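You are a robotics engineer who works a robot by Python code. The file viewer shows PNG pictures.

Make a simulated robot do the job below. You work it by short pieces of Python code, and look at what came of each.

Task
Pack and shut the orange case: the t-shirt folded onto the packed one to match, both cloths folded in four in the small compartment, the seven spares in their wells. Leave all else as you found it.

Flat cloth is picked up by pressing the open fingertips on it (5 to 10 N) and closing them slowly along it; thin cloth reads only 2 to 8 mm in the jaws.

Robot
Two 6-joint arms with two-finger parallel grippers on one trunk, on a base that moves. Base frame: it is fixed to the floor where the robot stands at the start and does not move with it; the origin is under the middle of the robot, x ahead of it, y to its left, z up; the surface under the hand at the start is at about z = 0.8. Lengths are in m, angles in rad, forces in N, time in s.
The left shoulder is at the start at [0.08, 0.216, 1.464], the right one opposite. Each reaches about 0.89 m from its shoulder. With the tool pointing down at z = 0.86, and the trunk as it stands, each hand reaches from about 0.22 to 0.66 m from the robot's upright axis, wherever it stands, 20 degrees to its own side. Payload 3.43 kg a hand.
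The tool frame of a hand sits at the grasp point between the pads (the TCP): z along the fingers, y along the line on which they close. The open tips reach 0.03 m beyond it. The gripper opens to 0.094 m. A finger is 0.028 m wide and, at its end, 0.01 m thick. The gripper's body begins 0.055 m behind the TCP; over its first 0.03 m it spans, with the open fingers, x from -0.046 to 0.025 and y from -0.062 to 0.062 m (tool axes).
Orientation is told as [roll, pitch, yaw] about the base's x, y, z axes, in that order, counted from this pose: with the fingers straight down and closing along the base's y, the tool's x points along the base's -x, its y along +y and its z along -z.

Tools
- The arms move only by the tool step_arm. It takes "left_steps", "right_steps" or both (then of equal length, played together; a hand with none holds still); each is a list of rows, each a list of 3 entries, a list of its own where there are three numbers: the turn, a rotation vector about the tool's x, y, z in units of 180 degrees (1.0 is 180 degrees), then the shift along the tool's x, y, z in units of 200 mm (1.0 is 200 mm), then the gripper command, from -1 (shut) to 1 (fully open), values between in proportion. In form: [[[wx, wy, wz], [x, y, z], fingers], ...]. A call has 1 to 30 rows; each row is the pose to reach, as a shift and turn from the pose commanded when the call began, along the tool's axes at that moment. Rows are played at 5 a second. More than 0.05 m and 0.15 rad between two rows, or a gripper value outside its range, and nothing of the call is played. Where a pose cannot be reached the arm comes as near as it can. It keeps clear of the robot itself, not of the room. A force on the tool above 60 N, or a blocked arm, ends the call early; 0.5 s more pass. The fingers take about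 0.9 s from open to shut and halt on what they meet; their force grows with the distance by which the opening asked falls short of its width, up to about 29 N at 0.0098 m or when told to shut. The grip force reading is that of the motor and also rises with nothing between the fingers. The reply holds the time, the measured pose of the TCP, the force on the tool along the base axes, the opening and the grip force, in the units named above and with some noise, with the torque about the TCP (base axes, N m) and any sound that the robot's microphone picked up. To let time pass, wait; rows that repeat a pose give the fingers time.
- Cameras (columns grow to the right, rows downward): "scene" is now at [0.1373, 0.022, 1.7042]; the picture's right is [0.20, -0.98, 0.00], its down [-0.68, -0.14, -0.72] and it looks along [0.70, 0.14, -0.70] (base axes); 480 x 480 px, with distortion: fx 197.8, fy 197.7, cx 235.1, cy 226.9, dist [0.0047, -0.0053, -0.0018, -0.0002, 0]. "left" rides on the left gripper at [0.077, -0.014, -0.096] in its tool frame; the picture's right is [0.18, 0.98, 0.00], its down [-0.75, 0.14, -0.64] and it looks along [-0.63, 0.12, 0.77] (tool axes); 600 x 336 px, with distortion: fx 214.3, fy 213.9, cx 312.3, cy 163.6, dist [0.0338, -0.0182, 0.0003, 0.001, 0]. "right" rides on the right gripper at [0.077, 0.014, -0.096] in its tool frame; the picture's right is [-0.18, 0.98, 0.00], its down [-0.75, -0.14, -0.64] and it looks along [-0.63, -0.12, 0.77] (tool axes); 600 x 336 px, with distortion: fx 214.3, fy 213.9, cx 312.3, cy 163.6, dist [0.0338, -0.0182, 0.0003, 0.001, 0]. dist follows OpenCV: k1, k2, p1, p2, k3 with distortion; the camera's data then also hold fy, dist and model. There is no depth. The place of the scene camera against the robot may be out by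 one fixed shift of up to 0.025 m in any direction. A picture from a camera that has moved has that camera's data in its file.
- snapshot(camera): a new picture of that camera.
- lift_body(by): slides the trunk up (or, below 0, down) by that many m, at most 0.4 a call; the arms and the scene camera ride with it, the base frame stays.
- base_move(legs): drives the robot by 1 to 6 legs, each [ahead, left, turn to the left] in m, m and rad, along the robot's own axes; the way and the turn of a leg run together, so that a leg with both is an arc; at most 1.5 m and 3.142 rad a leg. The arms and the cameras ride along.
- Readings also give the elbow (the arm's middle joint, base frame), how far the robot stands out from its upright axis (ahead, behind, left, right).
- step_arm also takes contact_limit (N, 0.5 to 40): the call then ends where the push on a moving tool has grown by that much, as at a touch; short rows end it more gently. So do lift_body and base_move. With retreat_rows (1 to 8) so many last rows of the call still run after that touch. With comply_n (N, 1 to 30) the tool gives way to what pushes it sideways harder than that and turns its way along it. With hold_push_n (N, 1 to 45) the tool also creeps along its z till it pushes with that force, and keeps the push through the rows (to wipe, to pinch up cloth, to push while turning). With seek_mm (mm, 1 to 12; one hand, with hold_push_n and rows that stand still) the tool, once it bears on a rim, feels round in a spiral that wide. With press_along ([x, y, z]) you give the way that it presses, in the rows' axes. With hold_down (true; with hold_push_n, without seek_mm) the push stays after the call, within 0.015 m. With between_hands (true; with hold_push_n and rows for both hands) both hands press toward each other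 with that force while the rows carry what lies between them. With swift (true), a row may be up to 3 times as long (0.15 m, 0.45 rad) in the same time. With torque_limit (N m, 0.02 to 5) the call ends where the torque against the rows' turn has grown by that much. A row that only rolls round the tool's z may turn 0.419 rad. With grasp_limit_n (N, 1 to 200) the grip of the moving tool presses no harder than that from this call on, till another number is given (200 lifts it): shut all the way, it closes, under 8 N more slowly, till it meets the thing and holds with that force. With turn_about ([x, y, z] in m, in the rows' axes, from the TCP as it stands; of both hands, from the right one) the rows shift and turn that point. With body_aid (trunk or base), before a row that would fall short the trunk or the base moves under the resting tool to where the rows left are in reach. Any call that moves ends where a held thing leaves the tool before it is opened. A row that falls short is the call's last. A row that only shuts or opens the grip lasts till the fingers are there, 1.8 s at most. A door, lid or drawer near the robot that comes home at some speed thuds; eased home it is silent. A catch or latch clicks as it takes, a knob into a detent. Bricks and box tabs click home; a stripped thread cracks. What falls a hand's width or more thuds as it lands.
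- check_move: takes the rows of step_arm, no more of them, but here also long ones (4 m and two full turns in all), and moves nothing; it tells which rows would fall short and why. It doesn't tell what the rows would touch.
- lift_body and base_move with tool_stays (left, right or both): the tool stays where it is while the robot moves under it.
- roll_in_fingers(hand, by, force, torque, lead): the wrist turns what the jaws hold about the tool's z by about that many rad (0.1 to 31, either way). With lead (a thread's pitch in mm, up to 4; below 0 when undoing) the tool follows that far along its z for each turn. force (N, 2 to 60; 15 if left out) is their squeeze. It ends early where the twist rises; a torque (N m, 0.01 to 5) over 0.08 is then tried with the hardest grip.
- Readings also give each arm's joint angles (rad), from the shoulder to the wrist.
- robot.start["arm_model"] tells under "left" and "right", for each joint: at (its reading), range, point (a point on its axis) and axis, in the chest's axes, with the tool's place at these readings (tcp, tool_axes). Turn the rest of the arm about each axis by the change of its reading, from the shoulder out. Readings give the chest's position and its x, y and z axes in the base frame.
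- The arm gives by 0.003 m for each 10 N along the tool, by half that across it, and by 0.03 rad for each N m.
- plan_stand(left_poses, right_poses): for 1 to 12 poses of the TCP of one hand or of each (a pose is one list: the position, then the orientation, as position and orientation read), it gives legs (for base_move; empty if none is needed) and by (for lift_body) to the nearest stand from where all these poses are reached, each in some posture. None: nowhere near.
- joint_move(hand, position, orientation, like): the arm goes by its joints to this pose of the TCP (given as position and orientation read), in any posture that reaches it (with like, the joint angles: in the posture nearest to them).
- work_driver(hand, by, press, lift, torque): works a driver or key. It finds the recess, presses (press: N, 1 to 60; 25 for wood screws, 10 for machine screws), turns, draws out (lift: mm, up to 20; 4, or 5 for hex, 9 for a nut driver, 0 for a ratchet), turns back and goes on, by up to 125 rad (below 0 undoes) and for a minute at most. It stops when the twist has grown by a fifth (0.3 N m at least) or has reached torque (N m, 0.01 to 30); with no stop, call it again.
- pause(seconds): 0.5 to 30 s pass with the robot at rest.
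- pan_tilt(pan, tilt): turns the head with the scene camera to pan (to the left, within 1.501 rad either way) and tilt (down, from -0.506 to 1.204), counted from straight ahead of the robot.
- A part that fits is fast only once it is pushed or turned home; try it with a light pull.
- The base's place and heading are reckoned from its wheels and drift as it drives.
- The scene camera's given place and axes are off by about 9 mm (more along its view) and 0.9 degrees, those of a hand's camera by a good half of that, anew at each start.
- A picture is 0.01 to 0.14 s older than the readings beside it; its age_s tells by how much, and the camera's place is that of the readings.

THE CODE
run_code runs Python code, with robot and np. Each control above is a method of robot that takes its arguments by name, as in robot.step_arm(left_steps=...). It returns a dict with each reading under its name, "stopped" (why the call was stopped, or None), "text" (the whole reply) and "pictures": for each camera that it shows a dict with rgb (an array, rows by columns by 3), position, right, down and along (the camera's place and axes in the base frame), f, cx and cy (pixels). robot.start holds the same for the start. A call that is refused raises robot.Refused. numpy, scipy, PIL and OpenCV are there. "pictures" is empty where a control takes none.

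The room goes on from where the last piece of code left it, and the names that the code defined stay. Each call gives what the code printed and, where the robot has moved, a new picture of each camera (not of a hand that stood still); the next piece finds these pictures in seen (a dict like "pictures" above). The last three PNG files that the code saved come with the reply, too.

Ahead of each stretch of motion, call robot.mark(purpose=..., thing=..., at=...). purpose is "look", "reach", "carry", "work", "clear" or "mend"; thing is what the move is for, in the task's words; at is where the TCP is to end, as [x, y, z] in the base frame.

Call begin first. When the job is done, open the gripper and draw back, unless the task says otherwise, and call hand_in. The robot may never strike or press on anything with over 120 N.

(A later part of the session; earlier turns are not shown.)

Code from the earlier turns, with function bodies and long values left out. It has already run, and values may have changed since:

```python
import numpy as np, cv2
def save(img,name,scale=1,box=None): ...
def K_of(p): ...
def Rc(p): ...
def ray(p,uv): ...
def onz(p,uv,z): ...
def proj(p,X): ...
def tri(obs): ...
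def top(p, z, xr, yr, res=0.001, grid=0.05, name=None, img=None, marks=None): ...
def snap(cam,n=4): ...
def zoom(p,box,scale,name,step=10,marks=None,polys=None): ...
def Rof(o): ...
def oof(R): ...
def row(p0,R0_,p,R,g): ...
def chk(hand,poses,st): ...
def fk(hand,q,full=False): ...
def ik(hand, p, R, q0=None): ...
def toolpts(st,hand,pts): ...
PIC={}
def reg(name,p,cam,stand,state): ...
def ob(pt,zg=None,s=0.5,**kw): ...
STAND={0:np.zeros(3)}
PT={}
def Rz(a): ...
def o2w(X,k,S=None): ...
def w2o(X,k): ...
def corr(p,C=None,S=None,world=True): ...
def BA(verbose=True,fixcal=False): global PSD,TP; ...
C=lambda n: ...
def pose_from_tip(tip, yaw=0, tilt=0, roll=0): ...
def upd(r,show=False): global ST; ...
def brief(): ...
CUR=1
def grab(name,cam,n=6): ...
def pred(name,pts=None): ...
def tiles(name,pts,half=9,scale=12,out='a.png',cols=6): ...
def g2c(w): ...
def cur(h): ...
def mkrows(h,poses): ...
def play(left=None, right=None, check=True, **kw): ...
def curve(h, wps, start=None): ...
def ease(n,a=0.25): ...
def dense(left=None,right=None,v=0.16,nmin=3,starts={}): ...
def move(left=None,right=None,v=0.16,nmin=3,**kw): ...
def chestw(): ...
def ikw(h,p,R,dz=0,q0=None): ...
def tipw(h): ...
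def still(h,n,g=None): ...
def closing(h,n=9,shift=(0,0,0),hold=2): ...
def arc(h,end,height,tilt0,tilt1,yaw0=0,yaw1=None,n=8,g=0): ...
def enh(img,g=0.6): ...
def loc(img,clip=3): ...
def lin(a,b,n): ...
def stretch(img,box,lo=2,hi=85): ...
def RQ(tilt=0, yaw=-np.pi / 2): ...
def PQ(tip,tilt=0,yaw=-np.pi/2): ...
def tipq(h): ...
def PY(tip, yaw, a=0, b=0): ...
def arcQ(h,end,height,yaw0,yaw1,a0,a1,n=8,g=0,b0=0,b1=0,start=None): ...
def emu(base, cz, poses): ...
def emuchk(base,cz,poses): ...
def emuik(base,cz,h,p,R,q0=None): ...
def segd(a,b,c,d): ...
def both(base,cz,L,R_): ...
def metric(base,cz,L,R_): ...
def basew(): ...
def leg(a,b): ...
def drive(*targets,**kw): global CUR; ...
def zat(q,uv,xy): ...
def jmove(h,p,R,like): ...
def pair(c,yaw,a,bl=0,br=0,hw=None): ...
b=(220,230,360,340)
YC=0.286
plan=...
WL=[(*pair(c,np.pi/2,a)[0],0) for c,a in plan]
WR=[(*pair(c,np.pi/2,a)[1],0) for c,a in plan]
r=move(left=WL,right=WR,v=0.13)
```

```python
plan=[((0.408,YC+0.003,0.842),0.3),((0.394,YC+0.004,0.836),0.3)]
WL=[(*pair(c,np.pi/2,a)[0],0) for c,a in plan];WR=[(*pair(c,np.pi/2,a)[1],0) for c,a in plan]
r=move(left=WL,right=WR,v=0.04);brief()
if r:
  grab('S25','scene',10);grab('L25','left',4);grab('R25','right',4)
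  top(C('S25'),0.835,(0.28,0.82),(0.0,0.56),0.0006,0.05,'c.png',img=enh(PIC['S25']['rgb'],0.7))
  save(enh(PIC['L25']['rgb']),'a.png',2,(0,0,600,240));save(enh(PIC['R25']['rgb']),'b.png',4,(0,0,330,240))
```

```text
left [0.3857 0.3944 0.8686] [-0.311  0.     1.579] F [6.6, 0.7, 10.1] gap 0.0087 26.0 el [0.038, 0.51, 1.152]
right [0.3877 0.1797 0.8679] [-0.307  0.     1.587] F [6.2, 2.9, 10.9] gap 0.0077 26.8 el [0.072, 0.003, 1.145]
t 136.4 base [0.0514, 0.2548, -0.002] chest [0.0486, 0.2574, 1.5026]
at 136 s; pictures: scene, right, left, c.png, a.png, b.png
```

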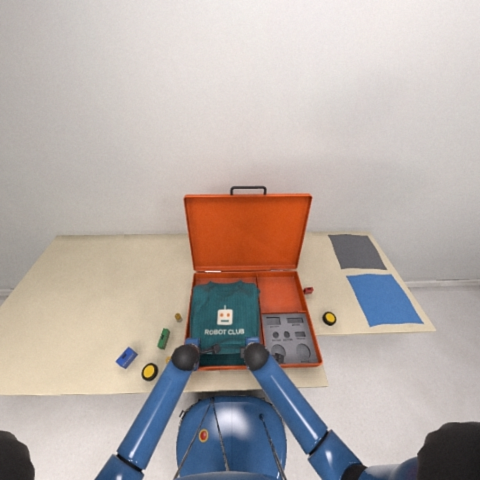

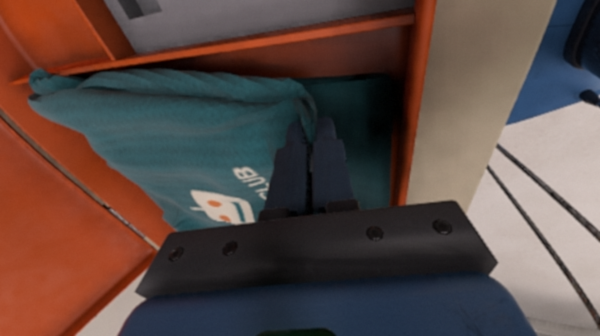

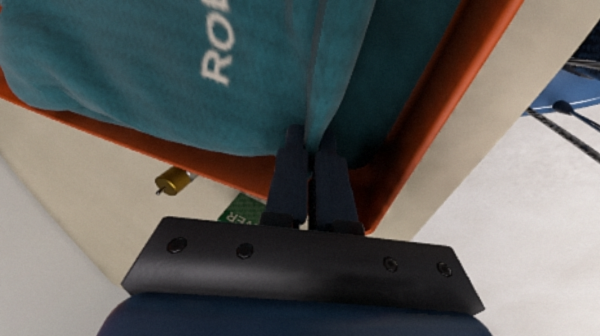

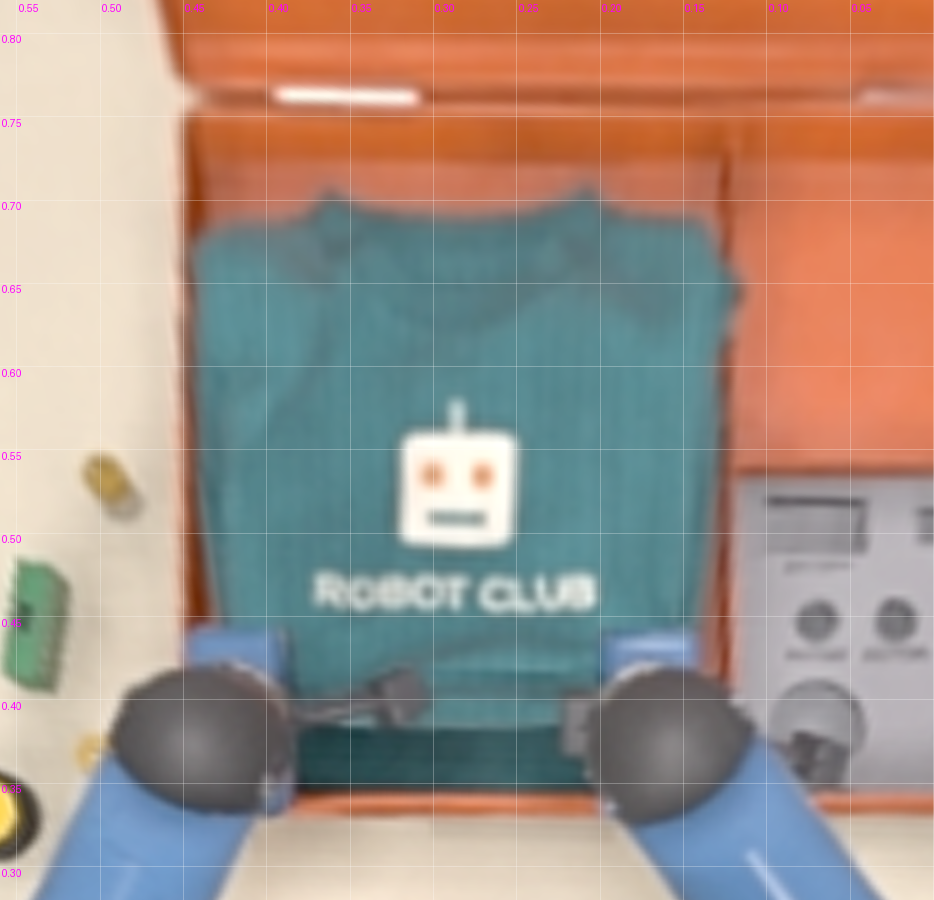

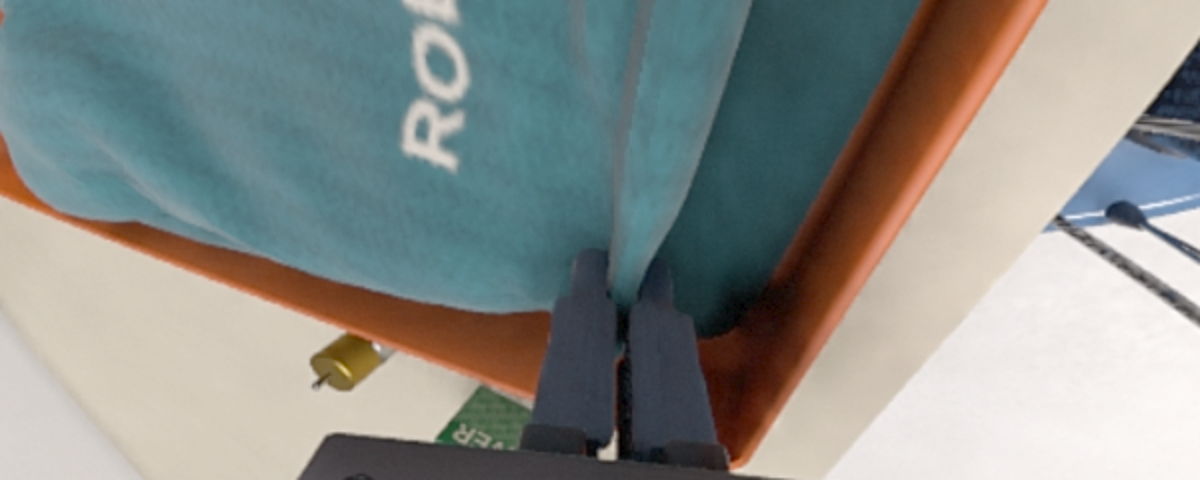

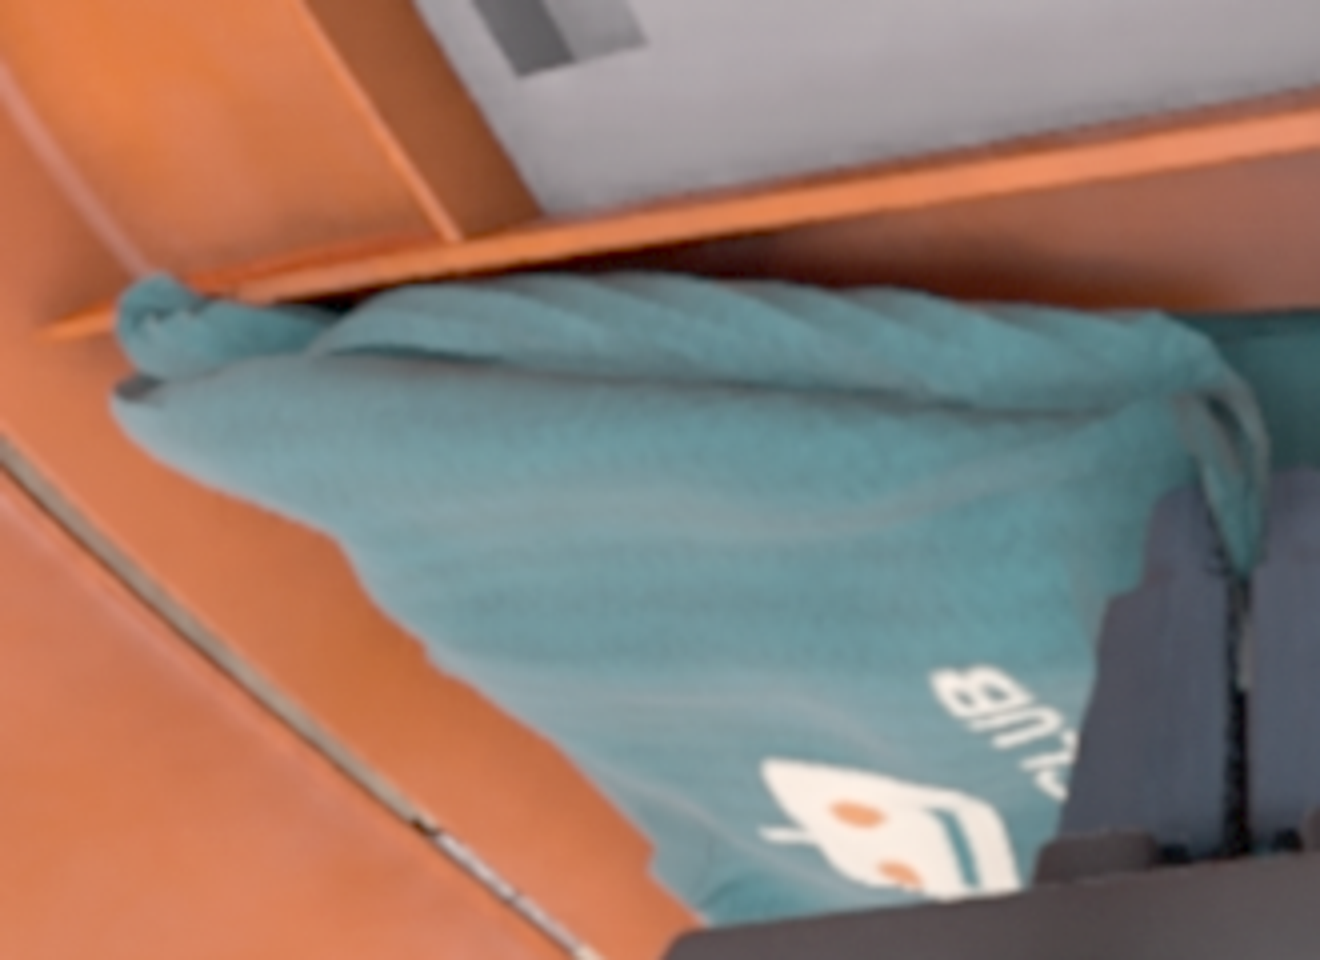

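```python
seq=[((0.394,0.841),0.3,0.016),((0.394,0.843),0.28,0.022),((0.393,0.844),0.25,0.022),((0.386,0.846),0.2,0.022),((0.379,0.849),0.15,0.022),((0.373,0.856),0.1,0.022),((0.370,0.872),0.05,0.022)]
d={'left':[(*pair((x,YC+0.004,z),np.pi/2,a)[0],g) for (x,z),a,g in seq],'right':[(*pair((x,YC+0.004,z),np.pi/2,a)[1],g) for (x,z),a,g in seq]}
hR=PY((0.64,0.09,0.90),0.3,0,-0.1);hL=PY((0.50,0.43,0.98),0.4,0,-0.1)
e=dense([(*PY((0.385,0.40,0.92),1.4,0.05),0.03),(*hL,0.042)],[(*PY((0.385,0.17,0.92),1.4,0.05),0.015),(*PY((0.55,0.10,0.94),0.6,0.03,-0.1),0.0),(*hR,0.0)],v=0.2,starts={h:d[h][-1] for h in d})
for h in d:d[h]+=e[h]
robot.mark(purpose="clear",thing="t-shirt in the case",at=[float(a) for a in w2o(hL[0],CUR)])
r=play(**d);brief()
if r:
  grab('S26','scene',10);grab('L26','left',4);grab('R26','right',4)
  top(C('S26'),0.84,(0.28,0.82),(0.0,0.56),0.0006,0.05,'c.png',img=enh(PIC['S26']['rgb'],0.7))
  save(enh(PIC['L26']['rgb']),'a.png',2,(0,0,600,240));save(enh(PIC['R26']['rgb']),'b.png',2,(0,0,600,240))
```

```text
left [0.4943 0.4285 1.0034] [ 0.005 -0.082  0.415] F [-0.7, 0.4, -0.6] gap 0.0419 0.1 el [0.17, 0.467, 1.141]
right [0.6379 0.088  0.9236] [ 0.007 -0.082  0.311] F [-1.1, 0.1, 0.6] gap 0.0 20.0 el [0.309, 0.056, 1.187]
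t 140.7 base [0.0513, 0.2548, -0.002] chest [0.0486, 0.2577, 1.5024]
at 141 s; pictures: scene, right, left, c.png, a.png, b.png
```

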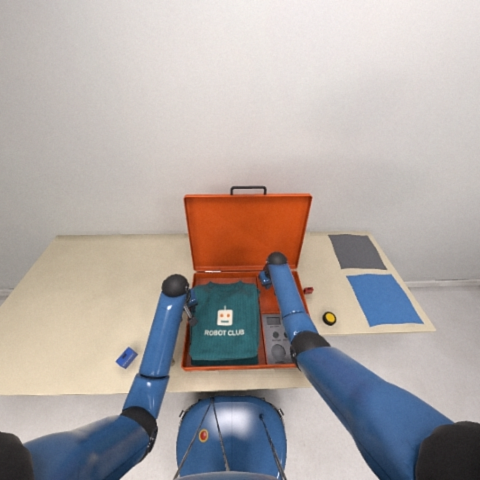

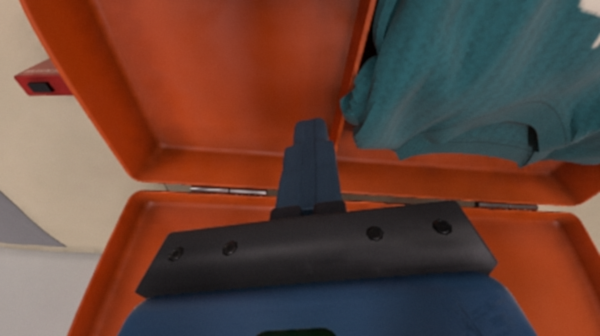

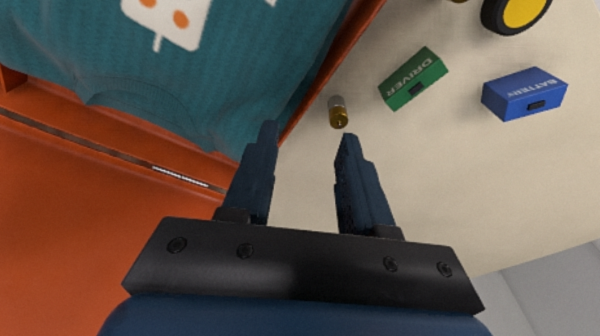

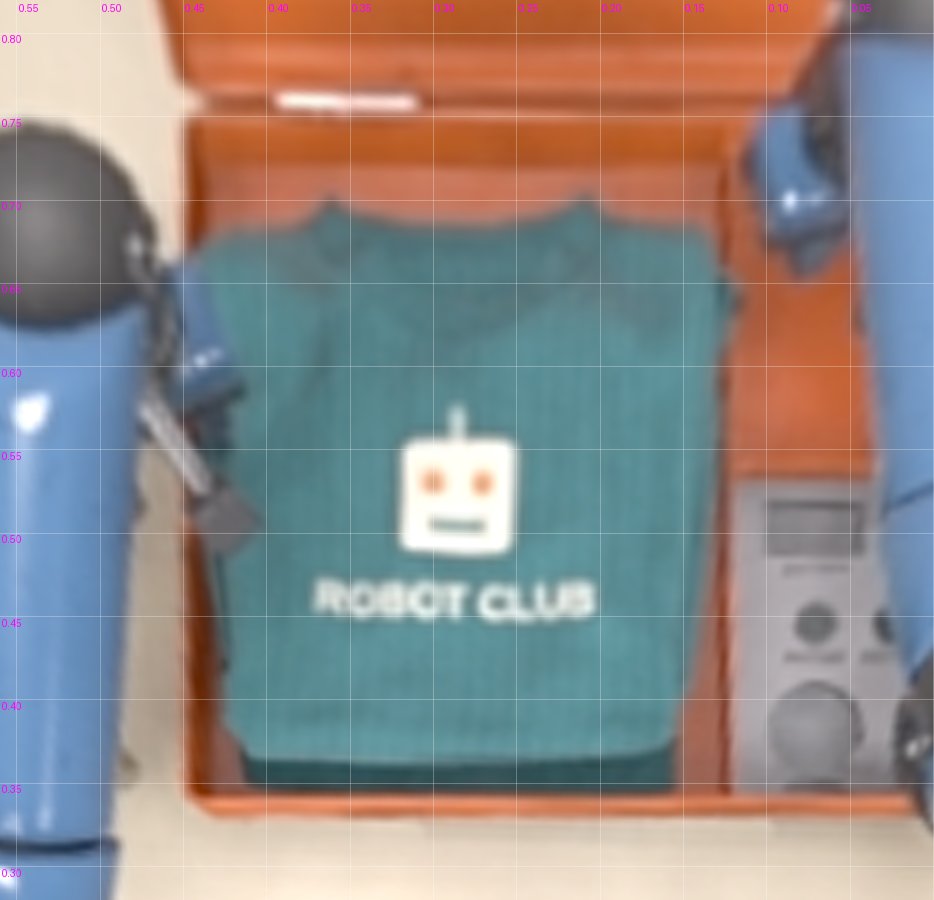

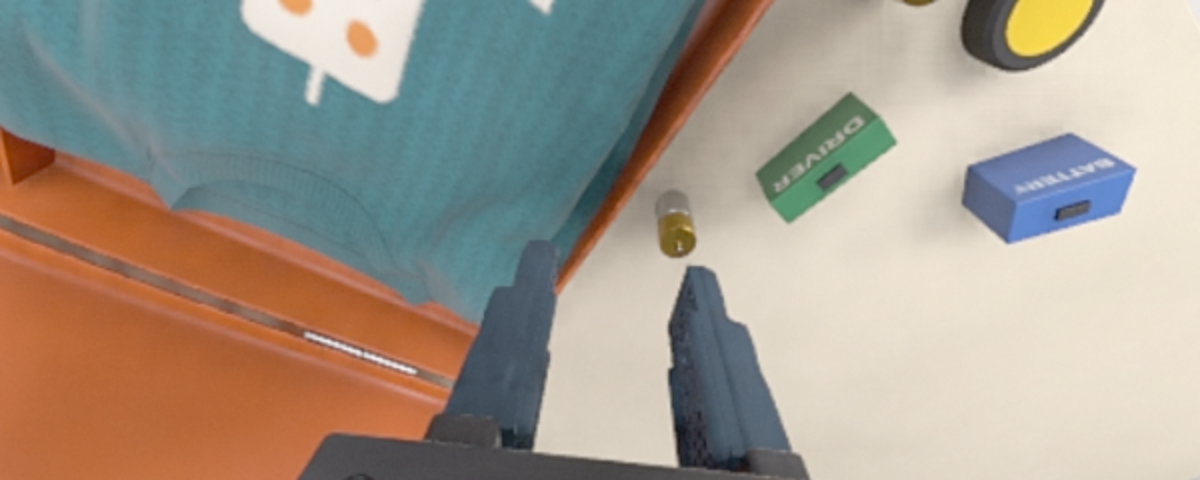

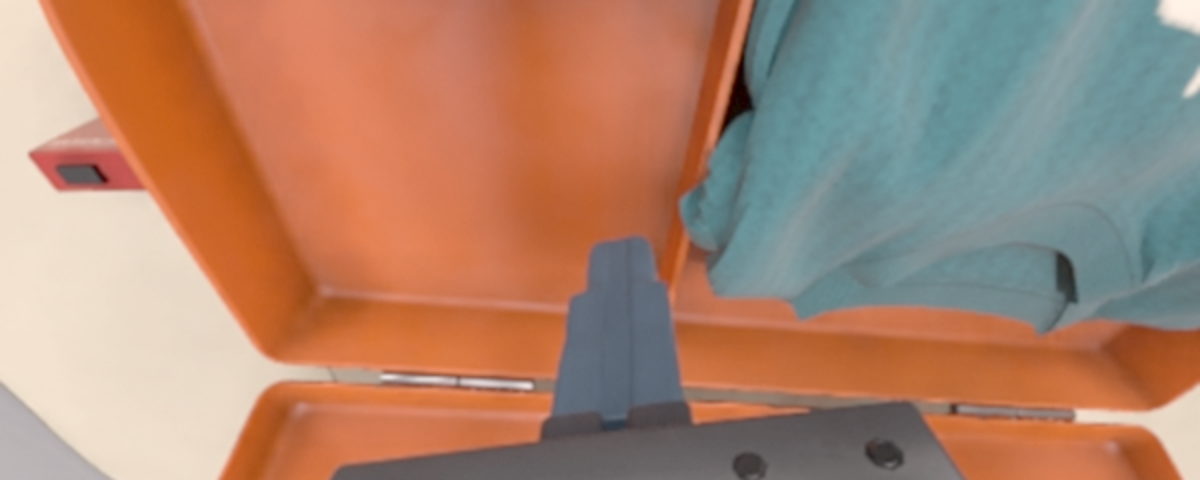

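```python
print('corner',tri([(C('R26'),(340,101)),(C('R25'),(38,68.5))]))
print('corner2',tri([(C('R26'),(341,101)),(C('S26'),(260.3,292))]))
print('div junction',tri([(C('R25'),(114.5,60)),(C('R0'),(467,157))]),tri([(C('R25'),(114.5,60)),(C('R24'),(149.5,61))]))
print('cross div right end',tri([(C('L0'),(37,122)),(C('R0'),(333.5,174.5))]))
top(C('R26'),0.835,(0.54,0.78),(-0.14,0.3),0.0004,0.02,'a.png',img=enh(PIC['R26']['rgb']))
print(tri([(C('R26'),(402,158)),(C('L26'),(88,105))]),tri([(C('R26'),(523,167)),(C('L26'),(212,152))]))
print('print corner',tri([(C('S26'),(218,309.5)),(C('L26'),(196,51))]))
```

```text
corner (array([0.6372, 0.1159, 0.8431]), [array([2. , 0.5]), array([-1. , -2.1])])
corner2 (array([0.6333, 0.1136, 0.8484]), [array([ 0.2, -0.9]), array([-0. , -0.1])])
div junction (array([0.548 , 0.1229, 0.8334]), [array([ 0.5, -0.6]), array([0.3, 0.3])]) (array([0.5397, 0.1225, 0.839 ]), [array([0. , 0.1]), array([-0. , -0.1])])
cross div right end (array([ 0.5442, -0.0832,  0.8347]), [array([-0.1,  0.3]), array([-0. , -0.2])])
(array([0.7144, 0.2098, 0.8242]), [array([0.1, 1. ]), array([ 0.3, -0.9])]) (array([0.7142, 0.374 , 0.82  ]), [array([-0.1, -1.3]), array([-0.3,  0.9])])
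print corner (array([0.5605, 0.3163, 0.828 ]), [array([0. , 0.1]), array([0. , 0.4])])
at 141 s; pictures: a.png
```

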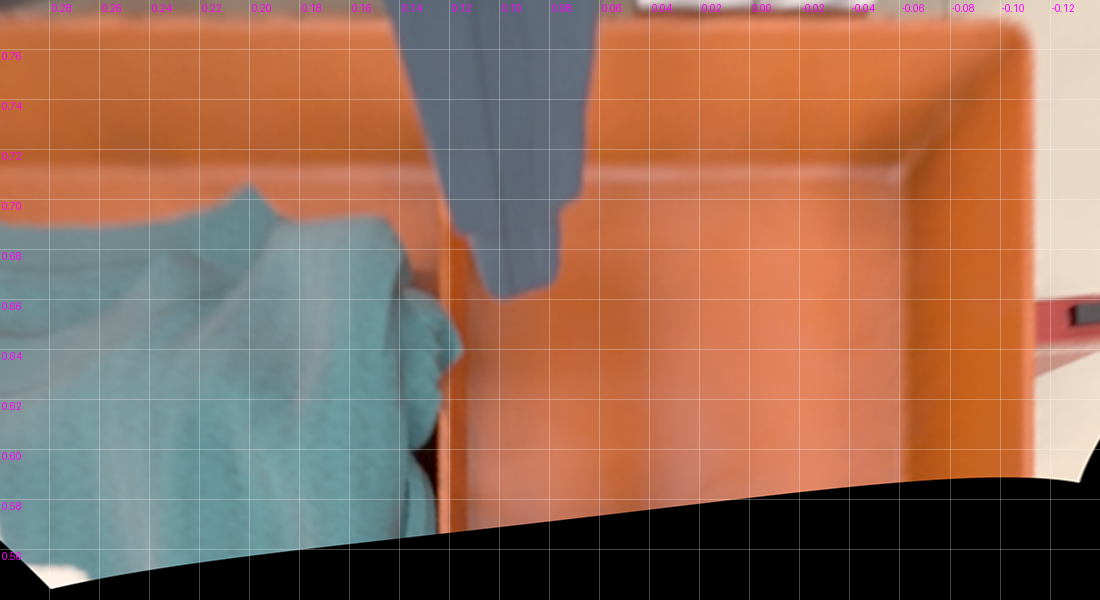

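```python
W=[(*PY((0.64,0.092,0.855),0.05,0,-0.25),0),(*PY((0.64,0.102,0.8425),0,0,-0.25),0),(*PY((0.64,0.125,0.8425),0,0,-0.25),0),(*PY((0.64,0.142,0.841),0,0,-0.25),0),(*PY((0.64,0.143,0.833),0,0,-0.25),0)]
print(ikw('right',*W[-1][:2]))
robot.mark(purpose="work",thing="t-shirt, tuck the hem corner in",at=[float(a) for a in w2o(W[-1][0],CUR)])
d=dense(None,W,v=0.06);e=dense(None,[(*PY((0.638,0.14,0.86),0,0,-0.25),0.0),(*PY((0.60,0.06,0.95),0,0,-0.2),0.042)],v=0.18,starts={'right':d['right'][-1]})
r=play(right=d['right']+e['right']);brief()
grab('S27','scene',10);grab('R27','right',4)
top(C('S27'),0.832,(0.28,0.82),(0.0,0.56),0.0006,0.05,'c.png',img=enh(PIC['S27']['rgb'],0.7))
save(enh(PIC['R27']['rgb']),'b.png',2,(0,0,600,240))
```

```text
e 0.000 q [-0.22  0.38  0.93 -0.06 -1.06  0.23] elbow [0.291 0.082 1.18 ]
left [0.4939 0.4282 1.0039] [ 0.005 -0.082  0.415] F [-0.6, 0.9, 0.9] gap 0.0419 0.1 el [0.17, 0.467, 1.141]
right [0.5951 0.0603 0.9798] [-0.003 -0.208  0.012] F [0.8, -0.1, -0.9] gap 0.042 0.1 el [0.235, 0.047, 1.154]
t 145.2 base [0.0513, 0.2548, -0.002] chest [0.048, 0.2577, 1.5024]
at 145 s; pictures: scene, right, c.png, b.png
```

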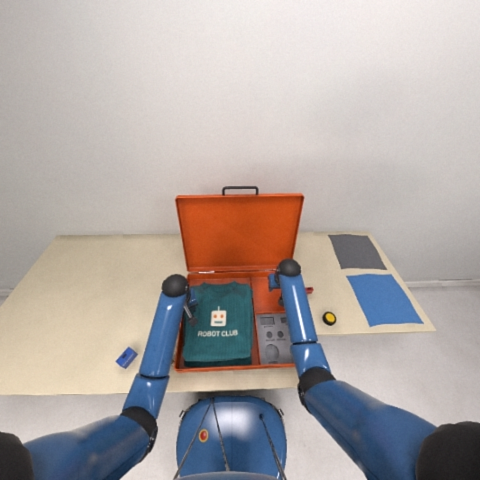

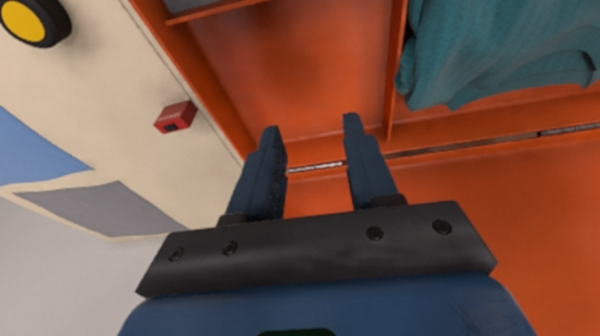

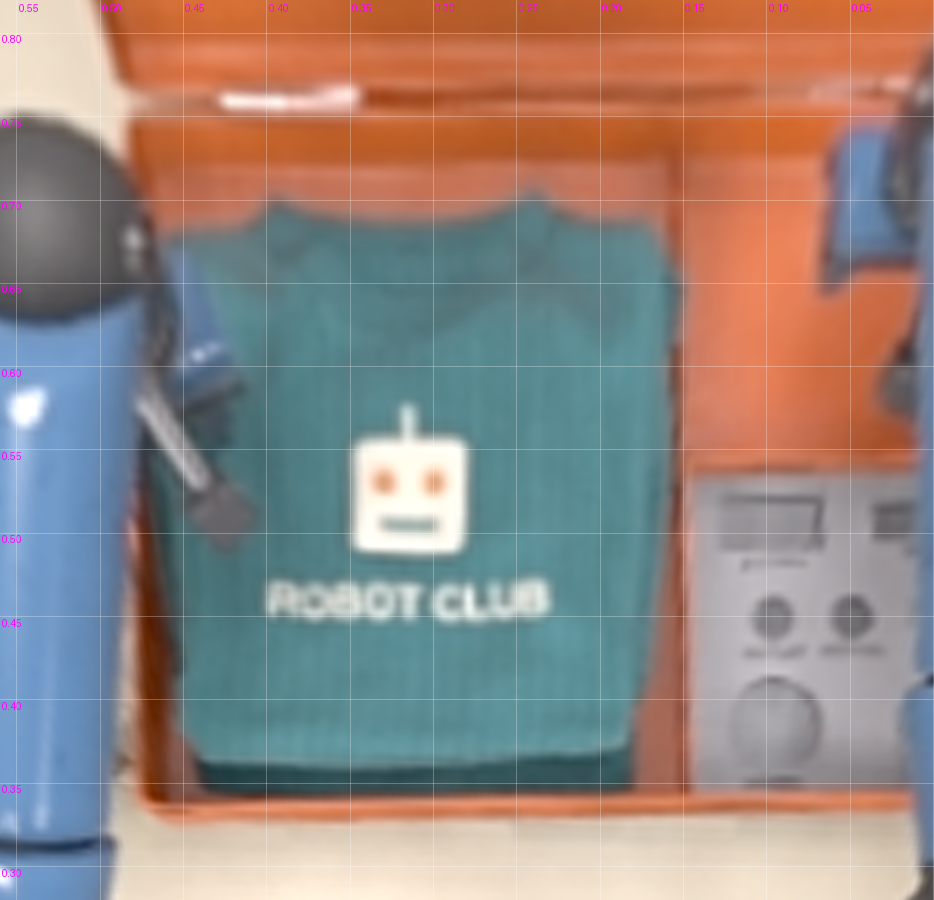

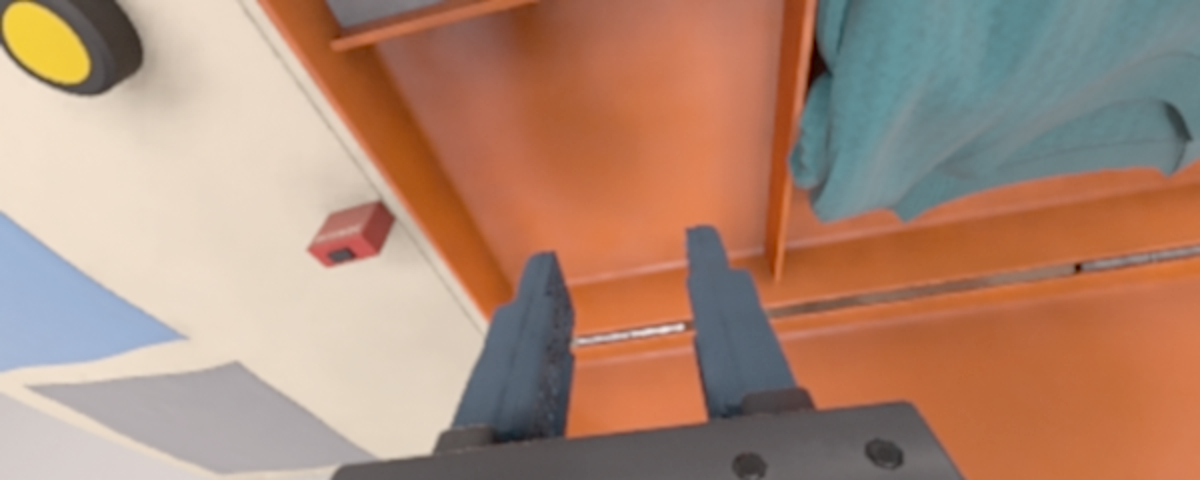

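```python
grab('L27','left',4)
save(enh(PIC['L27']['rgb']),'a.png',2,(0,0,600,240))
zoom(PIC['S27'],(165,175,325,375),6,'b.png')
top(C('R27'),0.835,(0.5,0.78),(-0.14,0.3),0.0004,0.02,'c.png',img=enh(PIC['R27']['rgb']))
d_=np.abs(PIC['L27']['rgb'].astype(int)-PIC['L26']['rgb']).sum(2)
print('motor2 change',d_[95:130,330:348].mean(),'driver',d_[55:100,390:440].mean())
```

```text
motor2 change 46.82698412698413 driver 11.722222222222221
at 145 s; pictures: a.png, b.png, c.png
```

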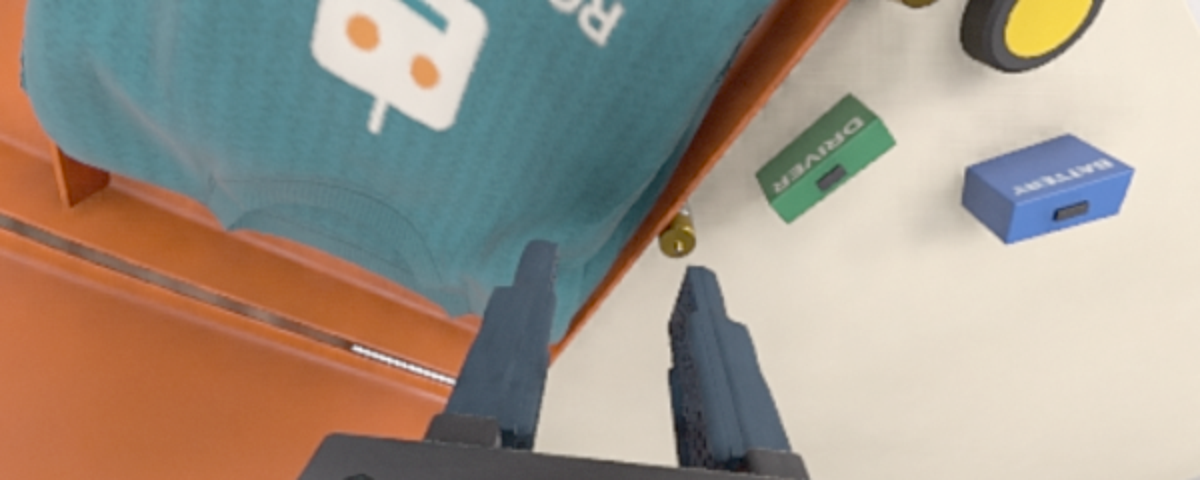

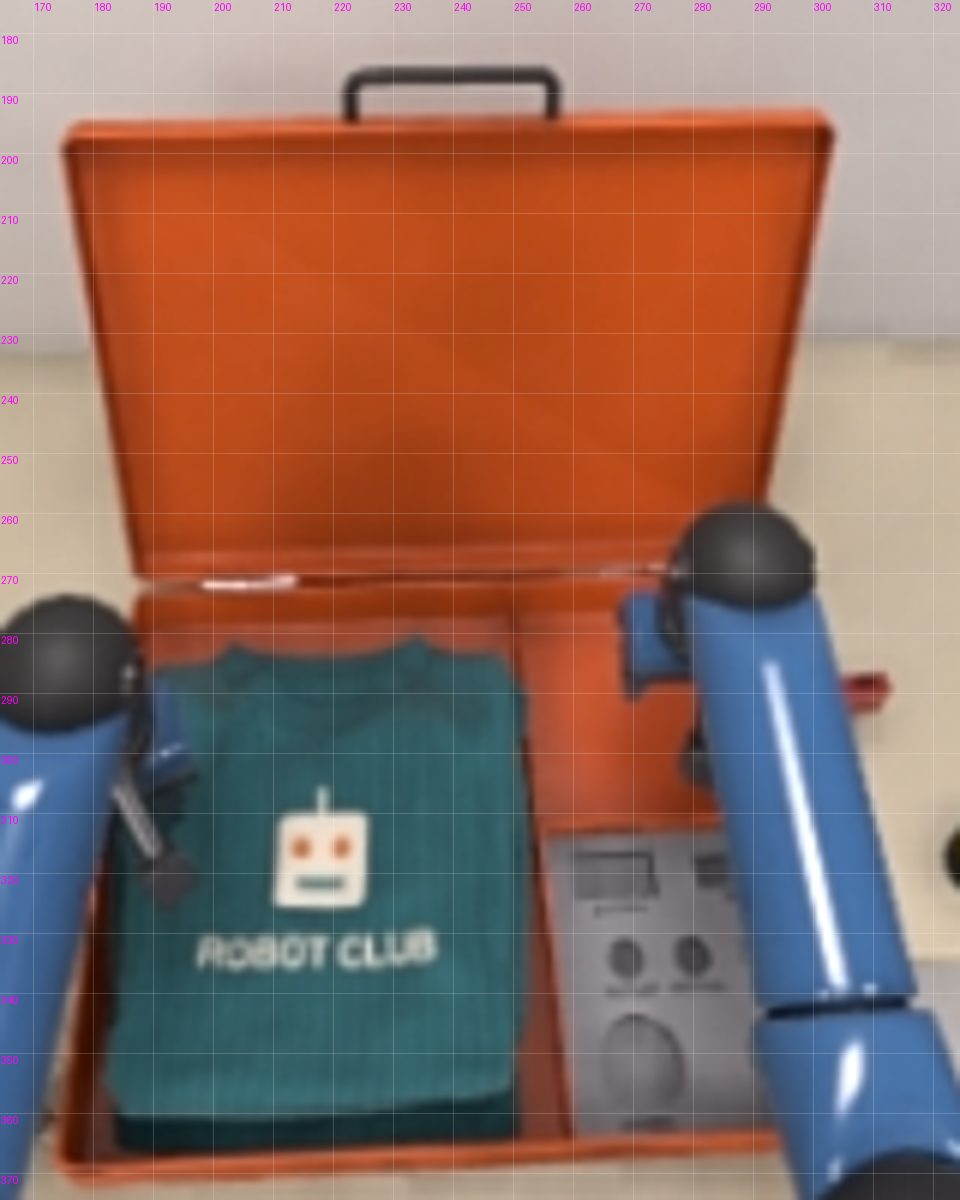

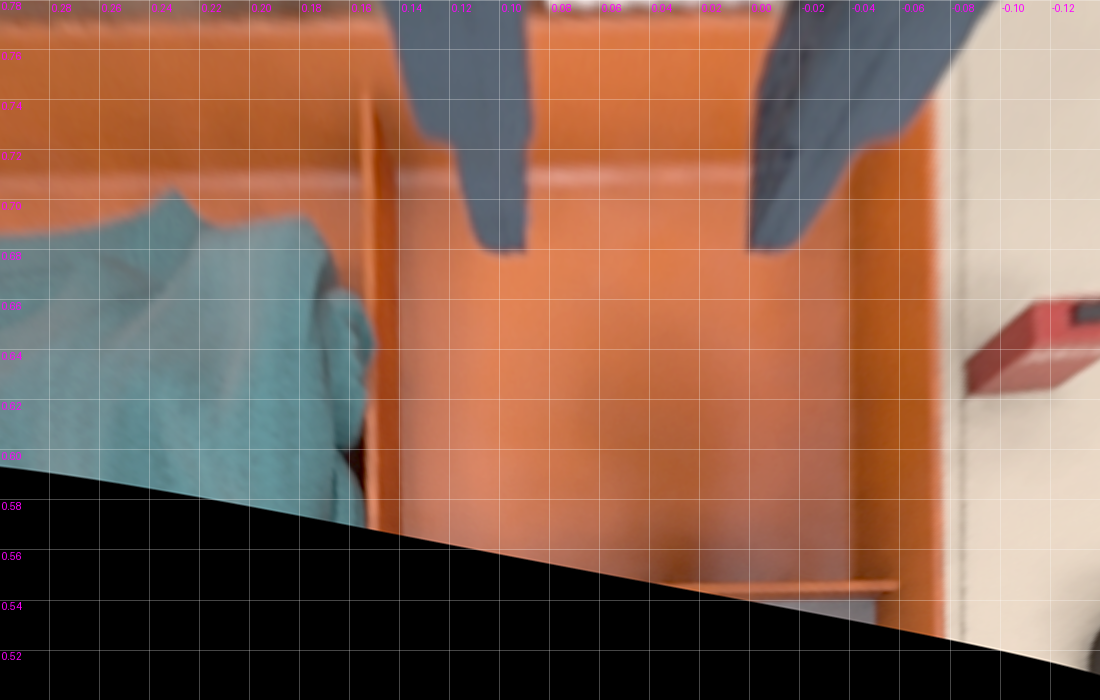

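```python
W=[(*PY((0.635,-0.002,0.89),0,0,-0.2),0.042),(*PY((0.64,-0.010,0.8445),0,0,-0.2),0.042)]
robot.mark(purpose="mend",thing="orange case, slide it back to its place",at=[float(a) for a in w2o((0.634,-0.051,0.874),CUR)])
d=dense(None,W,v=0.12);e=dense(None,[(*PY((0.64,-0.052,0.8445),0,0,-0.2),0.042)],v=0.03,starts={'right':d['right'][-1]})
r=play(right=d['right']+e['right']);brief()
grab('S28','scene',8)
top(C('S28'),0.832,(0.28,0.82),(-0.15,0.56),0.0006,0.05,'c.png',img=enh(PIC['S28']['rgb'],0.7))
tiles('S28',pred('S28',['motL','handle l','handle r','lid tl','lid tr','hinge l']))
```

```text
left [0.494  0.43   1.0035] [ 0.003 -0.082  0.415] F [1.1, 0.4, 0.5] gap 0.0419 0.1 el [0.17, 0.467, 1.141]
right [ 0.6366 -0.0478  0.8743] [ 0.005 -0.197  0.012] F [-2.3, 9.4, 0.0] gap 0.0406 0.1 el [0.302, 0.007, 1.184]
t 148.5 base [0.0513, 0.2549, -0.002] chest [0.0482, 0.2604, 1.5024]
at 148 s; pictures: scene, right, c.png, t.png, a.png
```

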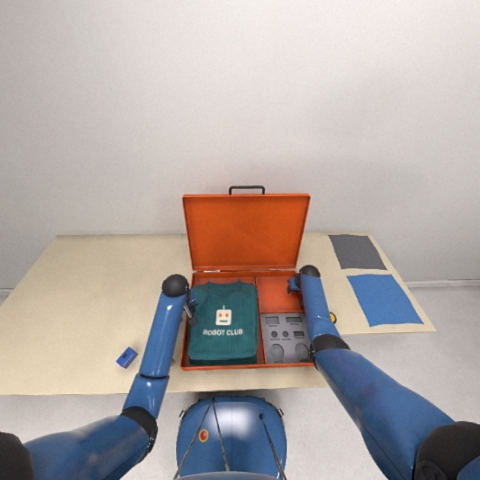

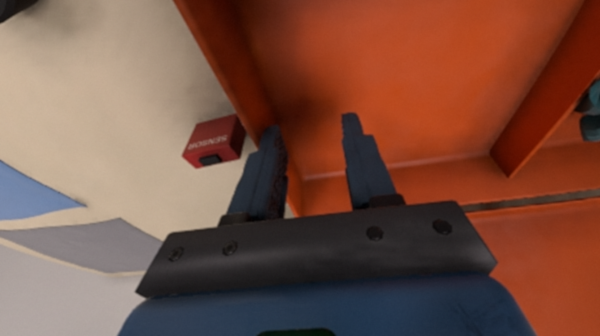

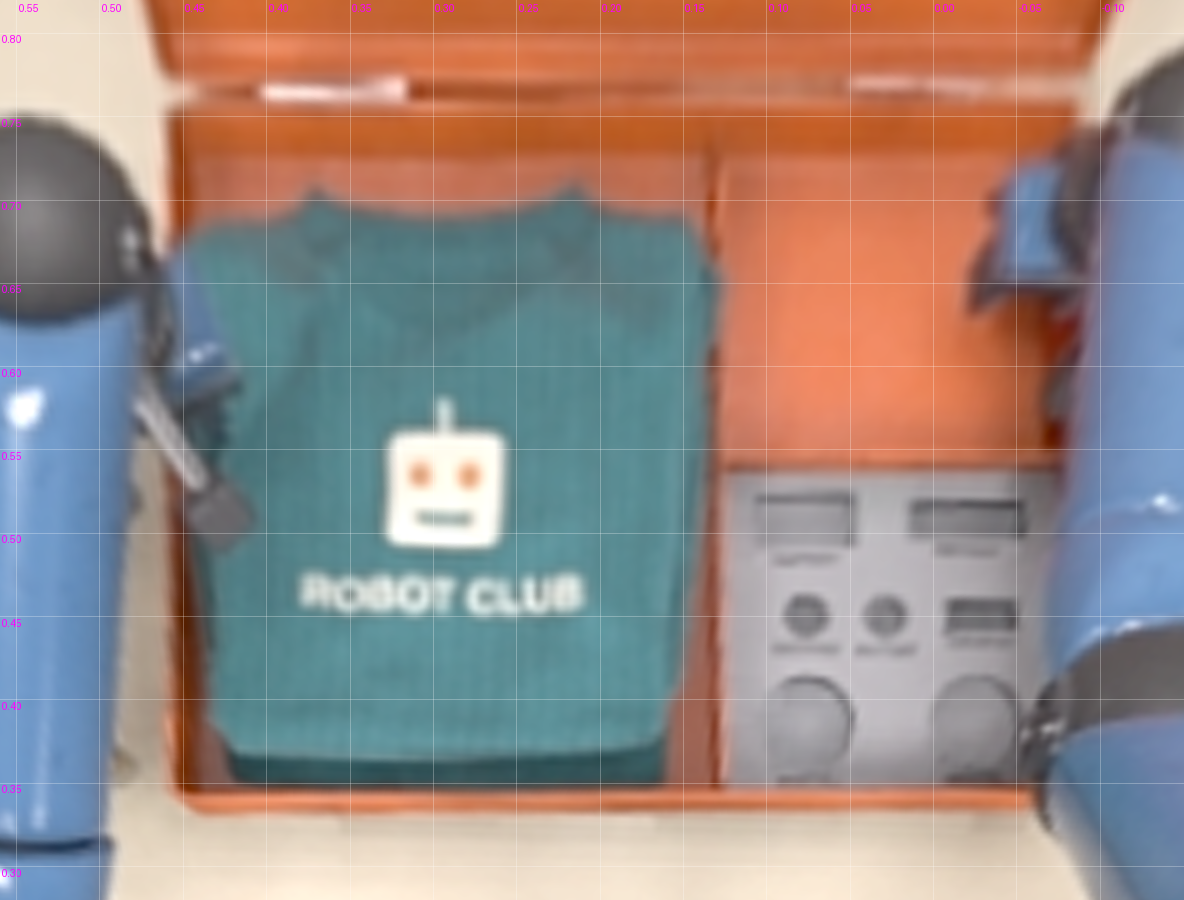

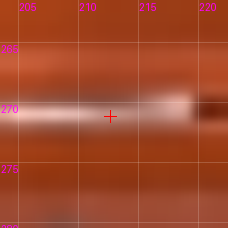

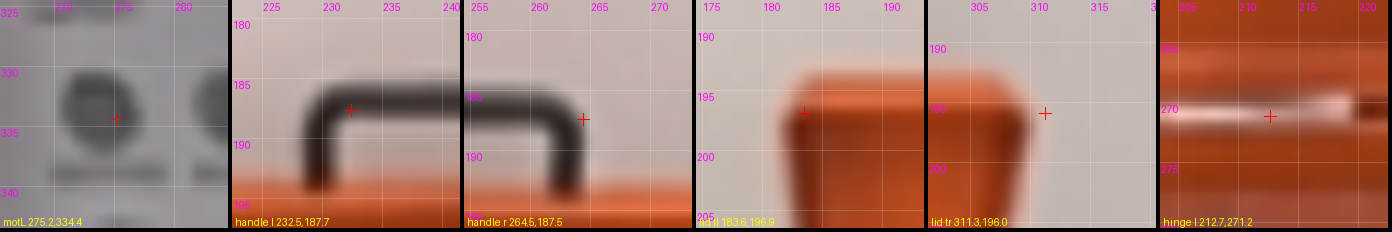

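```python
BB=(0.215,-0.44,0.0);CZB=1.37
Y90=-np.pi/2
def P1(x,y,z,a): return PY((x,y,z),Y90,a)
seqs=[((0.49,0.84,-0.05),),((0.49,0.803,-0.05),),((0.61,0.90,0.0),),((0.712,0.815,0.4),),((0.755,0.815,0.25),)]
for (x,z,a), in seqs: print(both(BB,CZB,P1(x,-0.39,z,a),P1(x,-0.606,z,a)))
def vpair(c,yaw,a,bl,br,hw=0.045): return pair(c,yaw,a,bl,br,hw)
V=[((0.678,-0.497,0.85),0,0,0.25,-0.5),((0.678,-0.497,0.806),0,0,0.25,-0.5)]
for w in V:print(both(BB,CZB,*vpair(*w)))
V2=[((0.678,-0.497,0.936),0,0,0.25,-0.5),((0.68,-0.47,0.99),0.7,0.25,0.25,-0.5),((0.68,-0.44,1.02),np.pi/2,0.3,0.38,-0.38)]
for w in V2:print(both(BB,1.5,*vpair(*w)))
print(emuchk(BB,CZB,{'left':[P1(0.49,-0.39,0.803,-0.05),P1(0.61,-0.39,0.9,0),P1(0.712,-0.39,0.815,0.4)]+[vpair(*w)[0] for w in V],'right':[P1(0.49,-0.606,0.803,-0.05),P1(0.61,-0.606,0.9,0),P1(0.712,-0.606,0.815,0.4)]+[vpair(*w)[1] for w in V]}))
print(emuchk(BB,1.5,{'left':[vpair(*w)[0] for w in V2],'right':[vpair(*w)[1] for w in V2]}))
BK=(0.11,0.02,0)
for w in [((0.575,0.024,1.02),np.pi/2,0.3,0.38,-0.38),((0.70,0.024,0.92),np.pi/2,0.35,0.38,-0.38),((0.60,0.024,0.82),np.pi/2,0.3,0.38,-0.38)]:print(both(BK,1.5,*vpair(*w)))
```

```text
eL 0.000 eR 0.000 sep 0.216 qL [-0.73 -0.28  2.17 -0.03 -1.85 -0.85] qR [-0.26 -0.46  2.29 -0.01 -1.79  1.83] elz 1.01 1.03
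eL 0.000 eR 0.000 sep 0.216 qL [-0.73 -0.3   2.07 -0.03 -1.73 -0.84] qR [-0.26 -0.47  2.18 -0.01 -1.67  1.83] elz 1.01 1.03
eL 0.018 eR 0.020 sep 0.216 qL [-0.48  0.04  2.01  0.   -2.01 -1.09] qR [-0.16 -0.07  2.13 -0.   -2.01  1.73] elz 1.01 1.01
eL 0.000 eR 0.000 sep 0.216 qL [-0.31  0.54  1.    0.13 -1.92 -1.24] qR [-0.1   0.46  1.14  0.04 -1.99  1.68] elz 1.08 1.06
eL 0.000 eR 0.000 sep 0.216 qL [-0.31  0.57  0.98  0.08 -1.79 -1.25] qR [-0.1   0.49  1.13  0.02 -1.86  1.67] elz 1.09 1.07
eL 0.000 eR 0.000 sep 0.112 qL [-0.51  0.61  1.02  0.13 -1.85  0.53] qR [-0.61 -0.21  2.05 -0.28 -1.43  0.6 ] elz 1.09 1.01
eL 0.000 eR 0.000 sep 0.112 qL [-0.51  0.64  0.84  0.12 -1.7   0.51] qR [-0.61 -0.22  1.92 -0.29 -1.29  0.64] elz 1.10 1.01
eL 0.000 eR 0.000 sep 0.112 qL [-0.51  0.64  0.84  0.12 -1.7   0.51] qR [-0.61 -0.22  1.92 -0.29 -1.29  0.64] elz 1.23 1.14
eL 0.000 eR 0.000 sep 0.112 qL [-0.31  0.27  1.57  0.35 -1.76  1.06] qR [-0.49 -0.25  2.09 -0.12 -1.3  -0.28] elz 1.16 1.14
eL 0.000 eR 0.000 sep 0.113 qL [-0.25 -0.03  2.01  0.29 -1.59  1.83] qR [-0.25 -0.03  2.01  0.29 -1.59 -1.31] elz 1.14 1.14
left hand would fall short: row 2, 3 (row 2: joint 5 at its end (1 is at the shoulder); short by 0.037 m and 0.017 rad; another posture of the arm reaches the last pose; with body_aid the robot looks for a place from which the rows are in reach)
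right hand would fall short: row 2, 3, 4 (row 2: joint 5 at its end (1 is at the shoulder); short by 0.035 m and 0.017 rad; another posture of the arm reaches the last pose; with body_aid the robot looks for a place from which the rows are in reach)
every row is in reach
eL 0.000 eR 0.000 sep 0.113 qL [-0.24 -0.04  2.01  0.3  -1.6   1.82] qR [-0.27 -0.03  2.01  0.29 -1.59 -1.3 ] elz 1.14 1.14
eL 0.000 eR 0.000 sep 0.113 qL [-0.18  0.25  1.34  0.34 -1.2   1.62] qR [-0.2   0.25  1.33  0.33 -1.19 -1.5 ] elz 1.16 1.16
eL 0.000 eR 0.000 sep 0.113 qL [-0.23  0.05  1.28  0.37 -0.99  1.59] qR [-0.25  0.05  1.28  0.36 -0.98 -1.53] elz 1.14 1.14
at 148 s; pictures: scene
```

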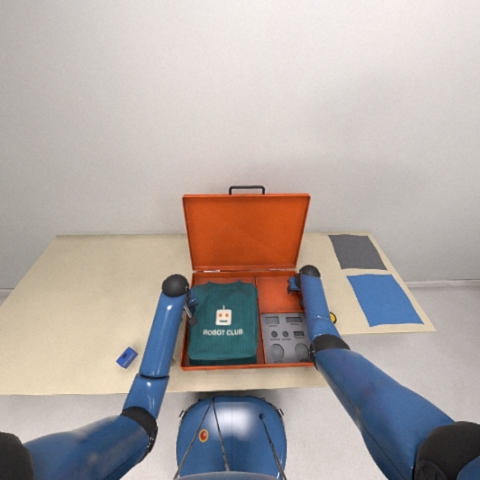

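```python
print(brief())
print(list(PIC.keys()))
save(snap('scene',2)['rgb'] if isinstance(snap('scene',1),dict) else snap('scene',2),'a.png',2)
```

```text
left [0.494  0.43   1.0035] [ 0.003 -0.082  0.415] F [1.1, 0.4, 0.5] gap 0.0419 0.1 el [0.17, 0.467, 1.141]
right [ 0.6366 -0.0478  0.8743] [ 0.005 -0.197  0.012] F [-2.3, 9.4, 0.0] gap 0.0406 0.1 el [0.302, 0.007, 1.184]
t 148.5 base [0.0513, 0.2549, -0.002] chest [0.0482, 0.2604, 1.5024]
None
['S0', 'S1', 'L0', 'R0', 'S2', 'L2', 'R2', 'S3', 'R3', 'L3', 'S4', 'R4', 'L4', 'S5', 'S6', 'L6', 'R6', 'S7', 'S8', 'S9', 'L9', 'R9', 'S10', 'L10', 'R10', 'S11', 'L11', 'R11', 'R12', 'S12', 'S13', 'S14', 'L14', 'R14', 'S15', 'L15', 'S16', 'L16', 'R16', 'S17', 'R17', 'L17', 'L18', 'R18', 'S19', 'S20', 'L20', 'R20', 'S21', 'L21', 'R21', 'S22', 'L22', 'R22', 'S23', 'L23', 'R23', 'S24', 'L24', 'R24', 'S25', 'L25', 'R25', 'S26', 'L26', 'R26', 'S27', 'R27', 'L27', 'S28']
at 148 s; pictures: a.png
```

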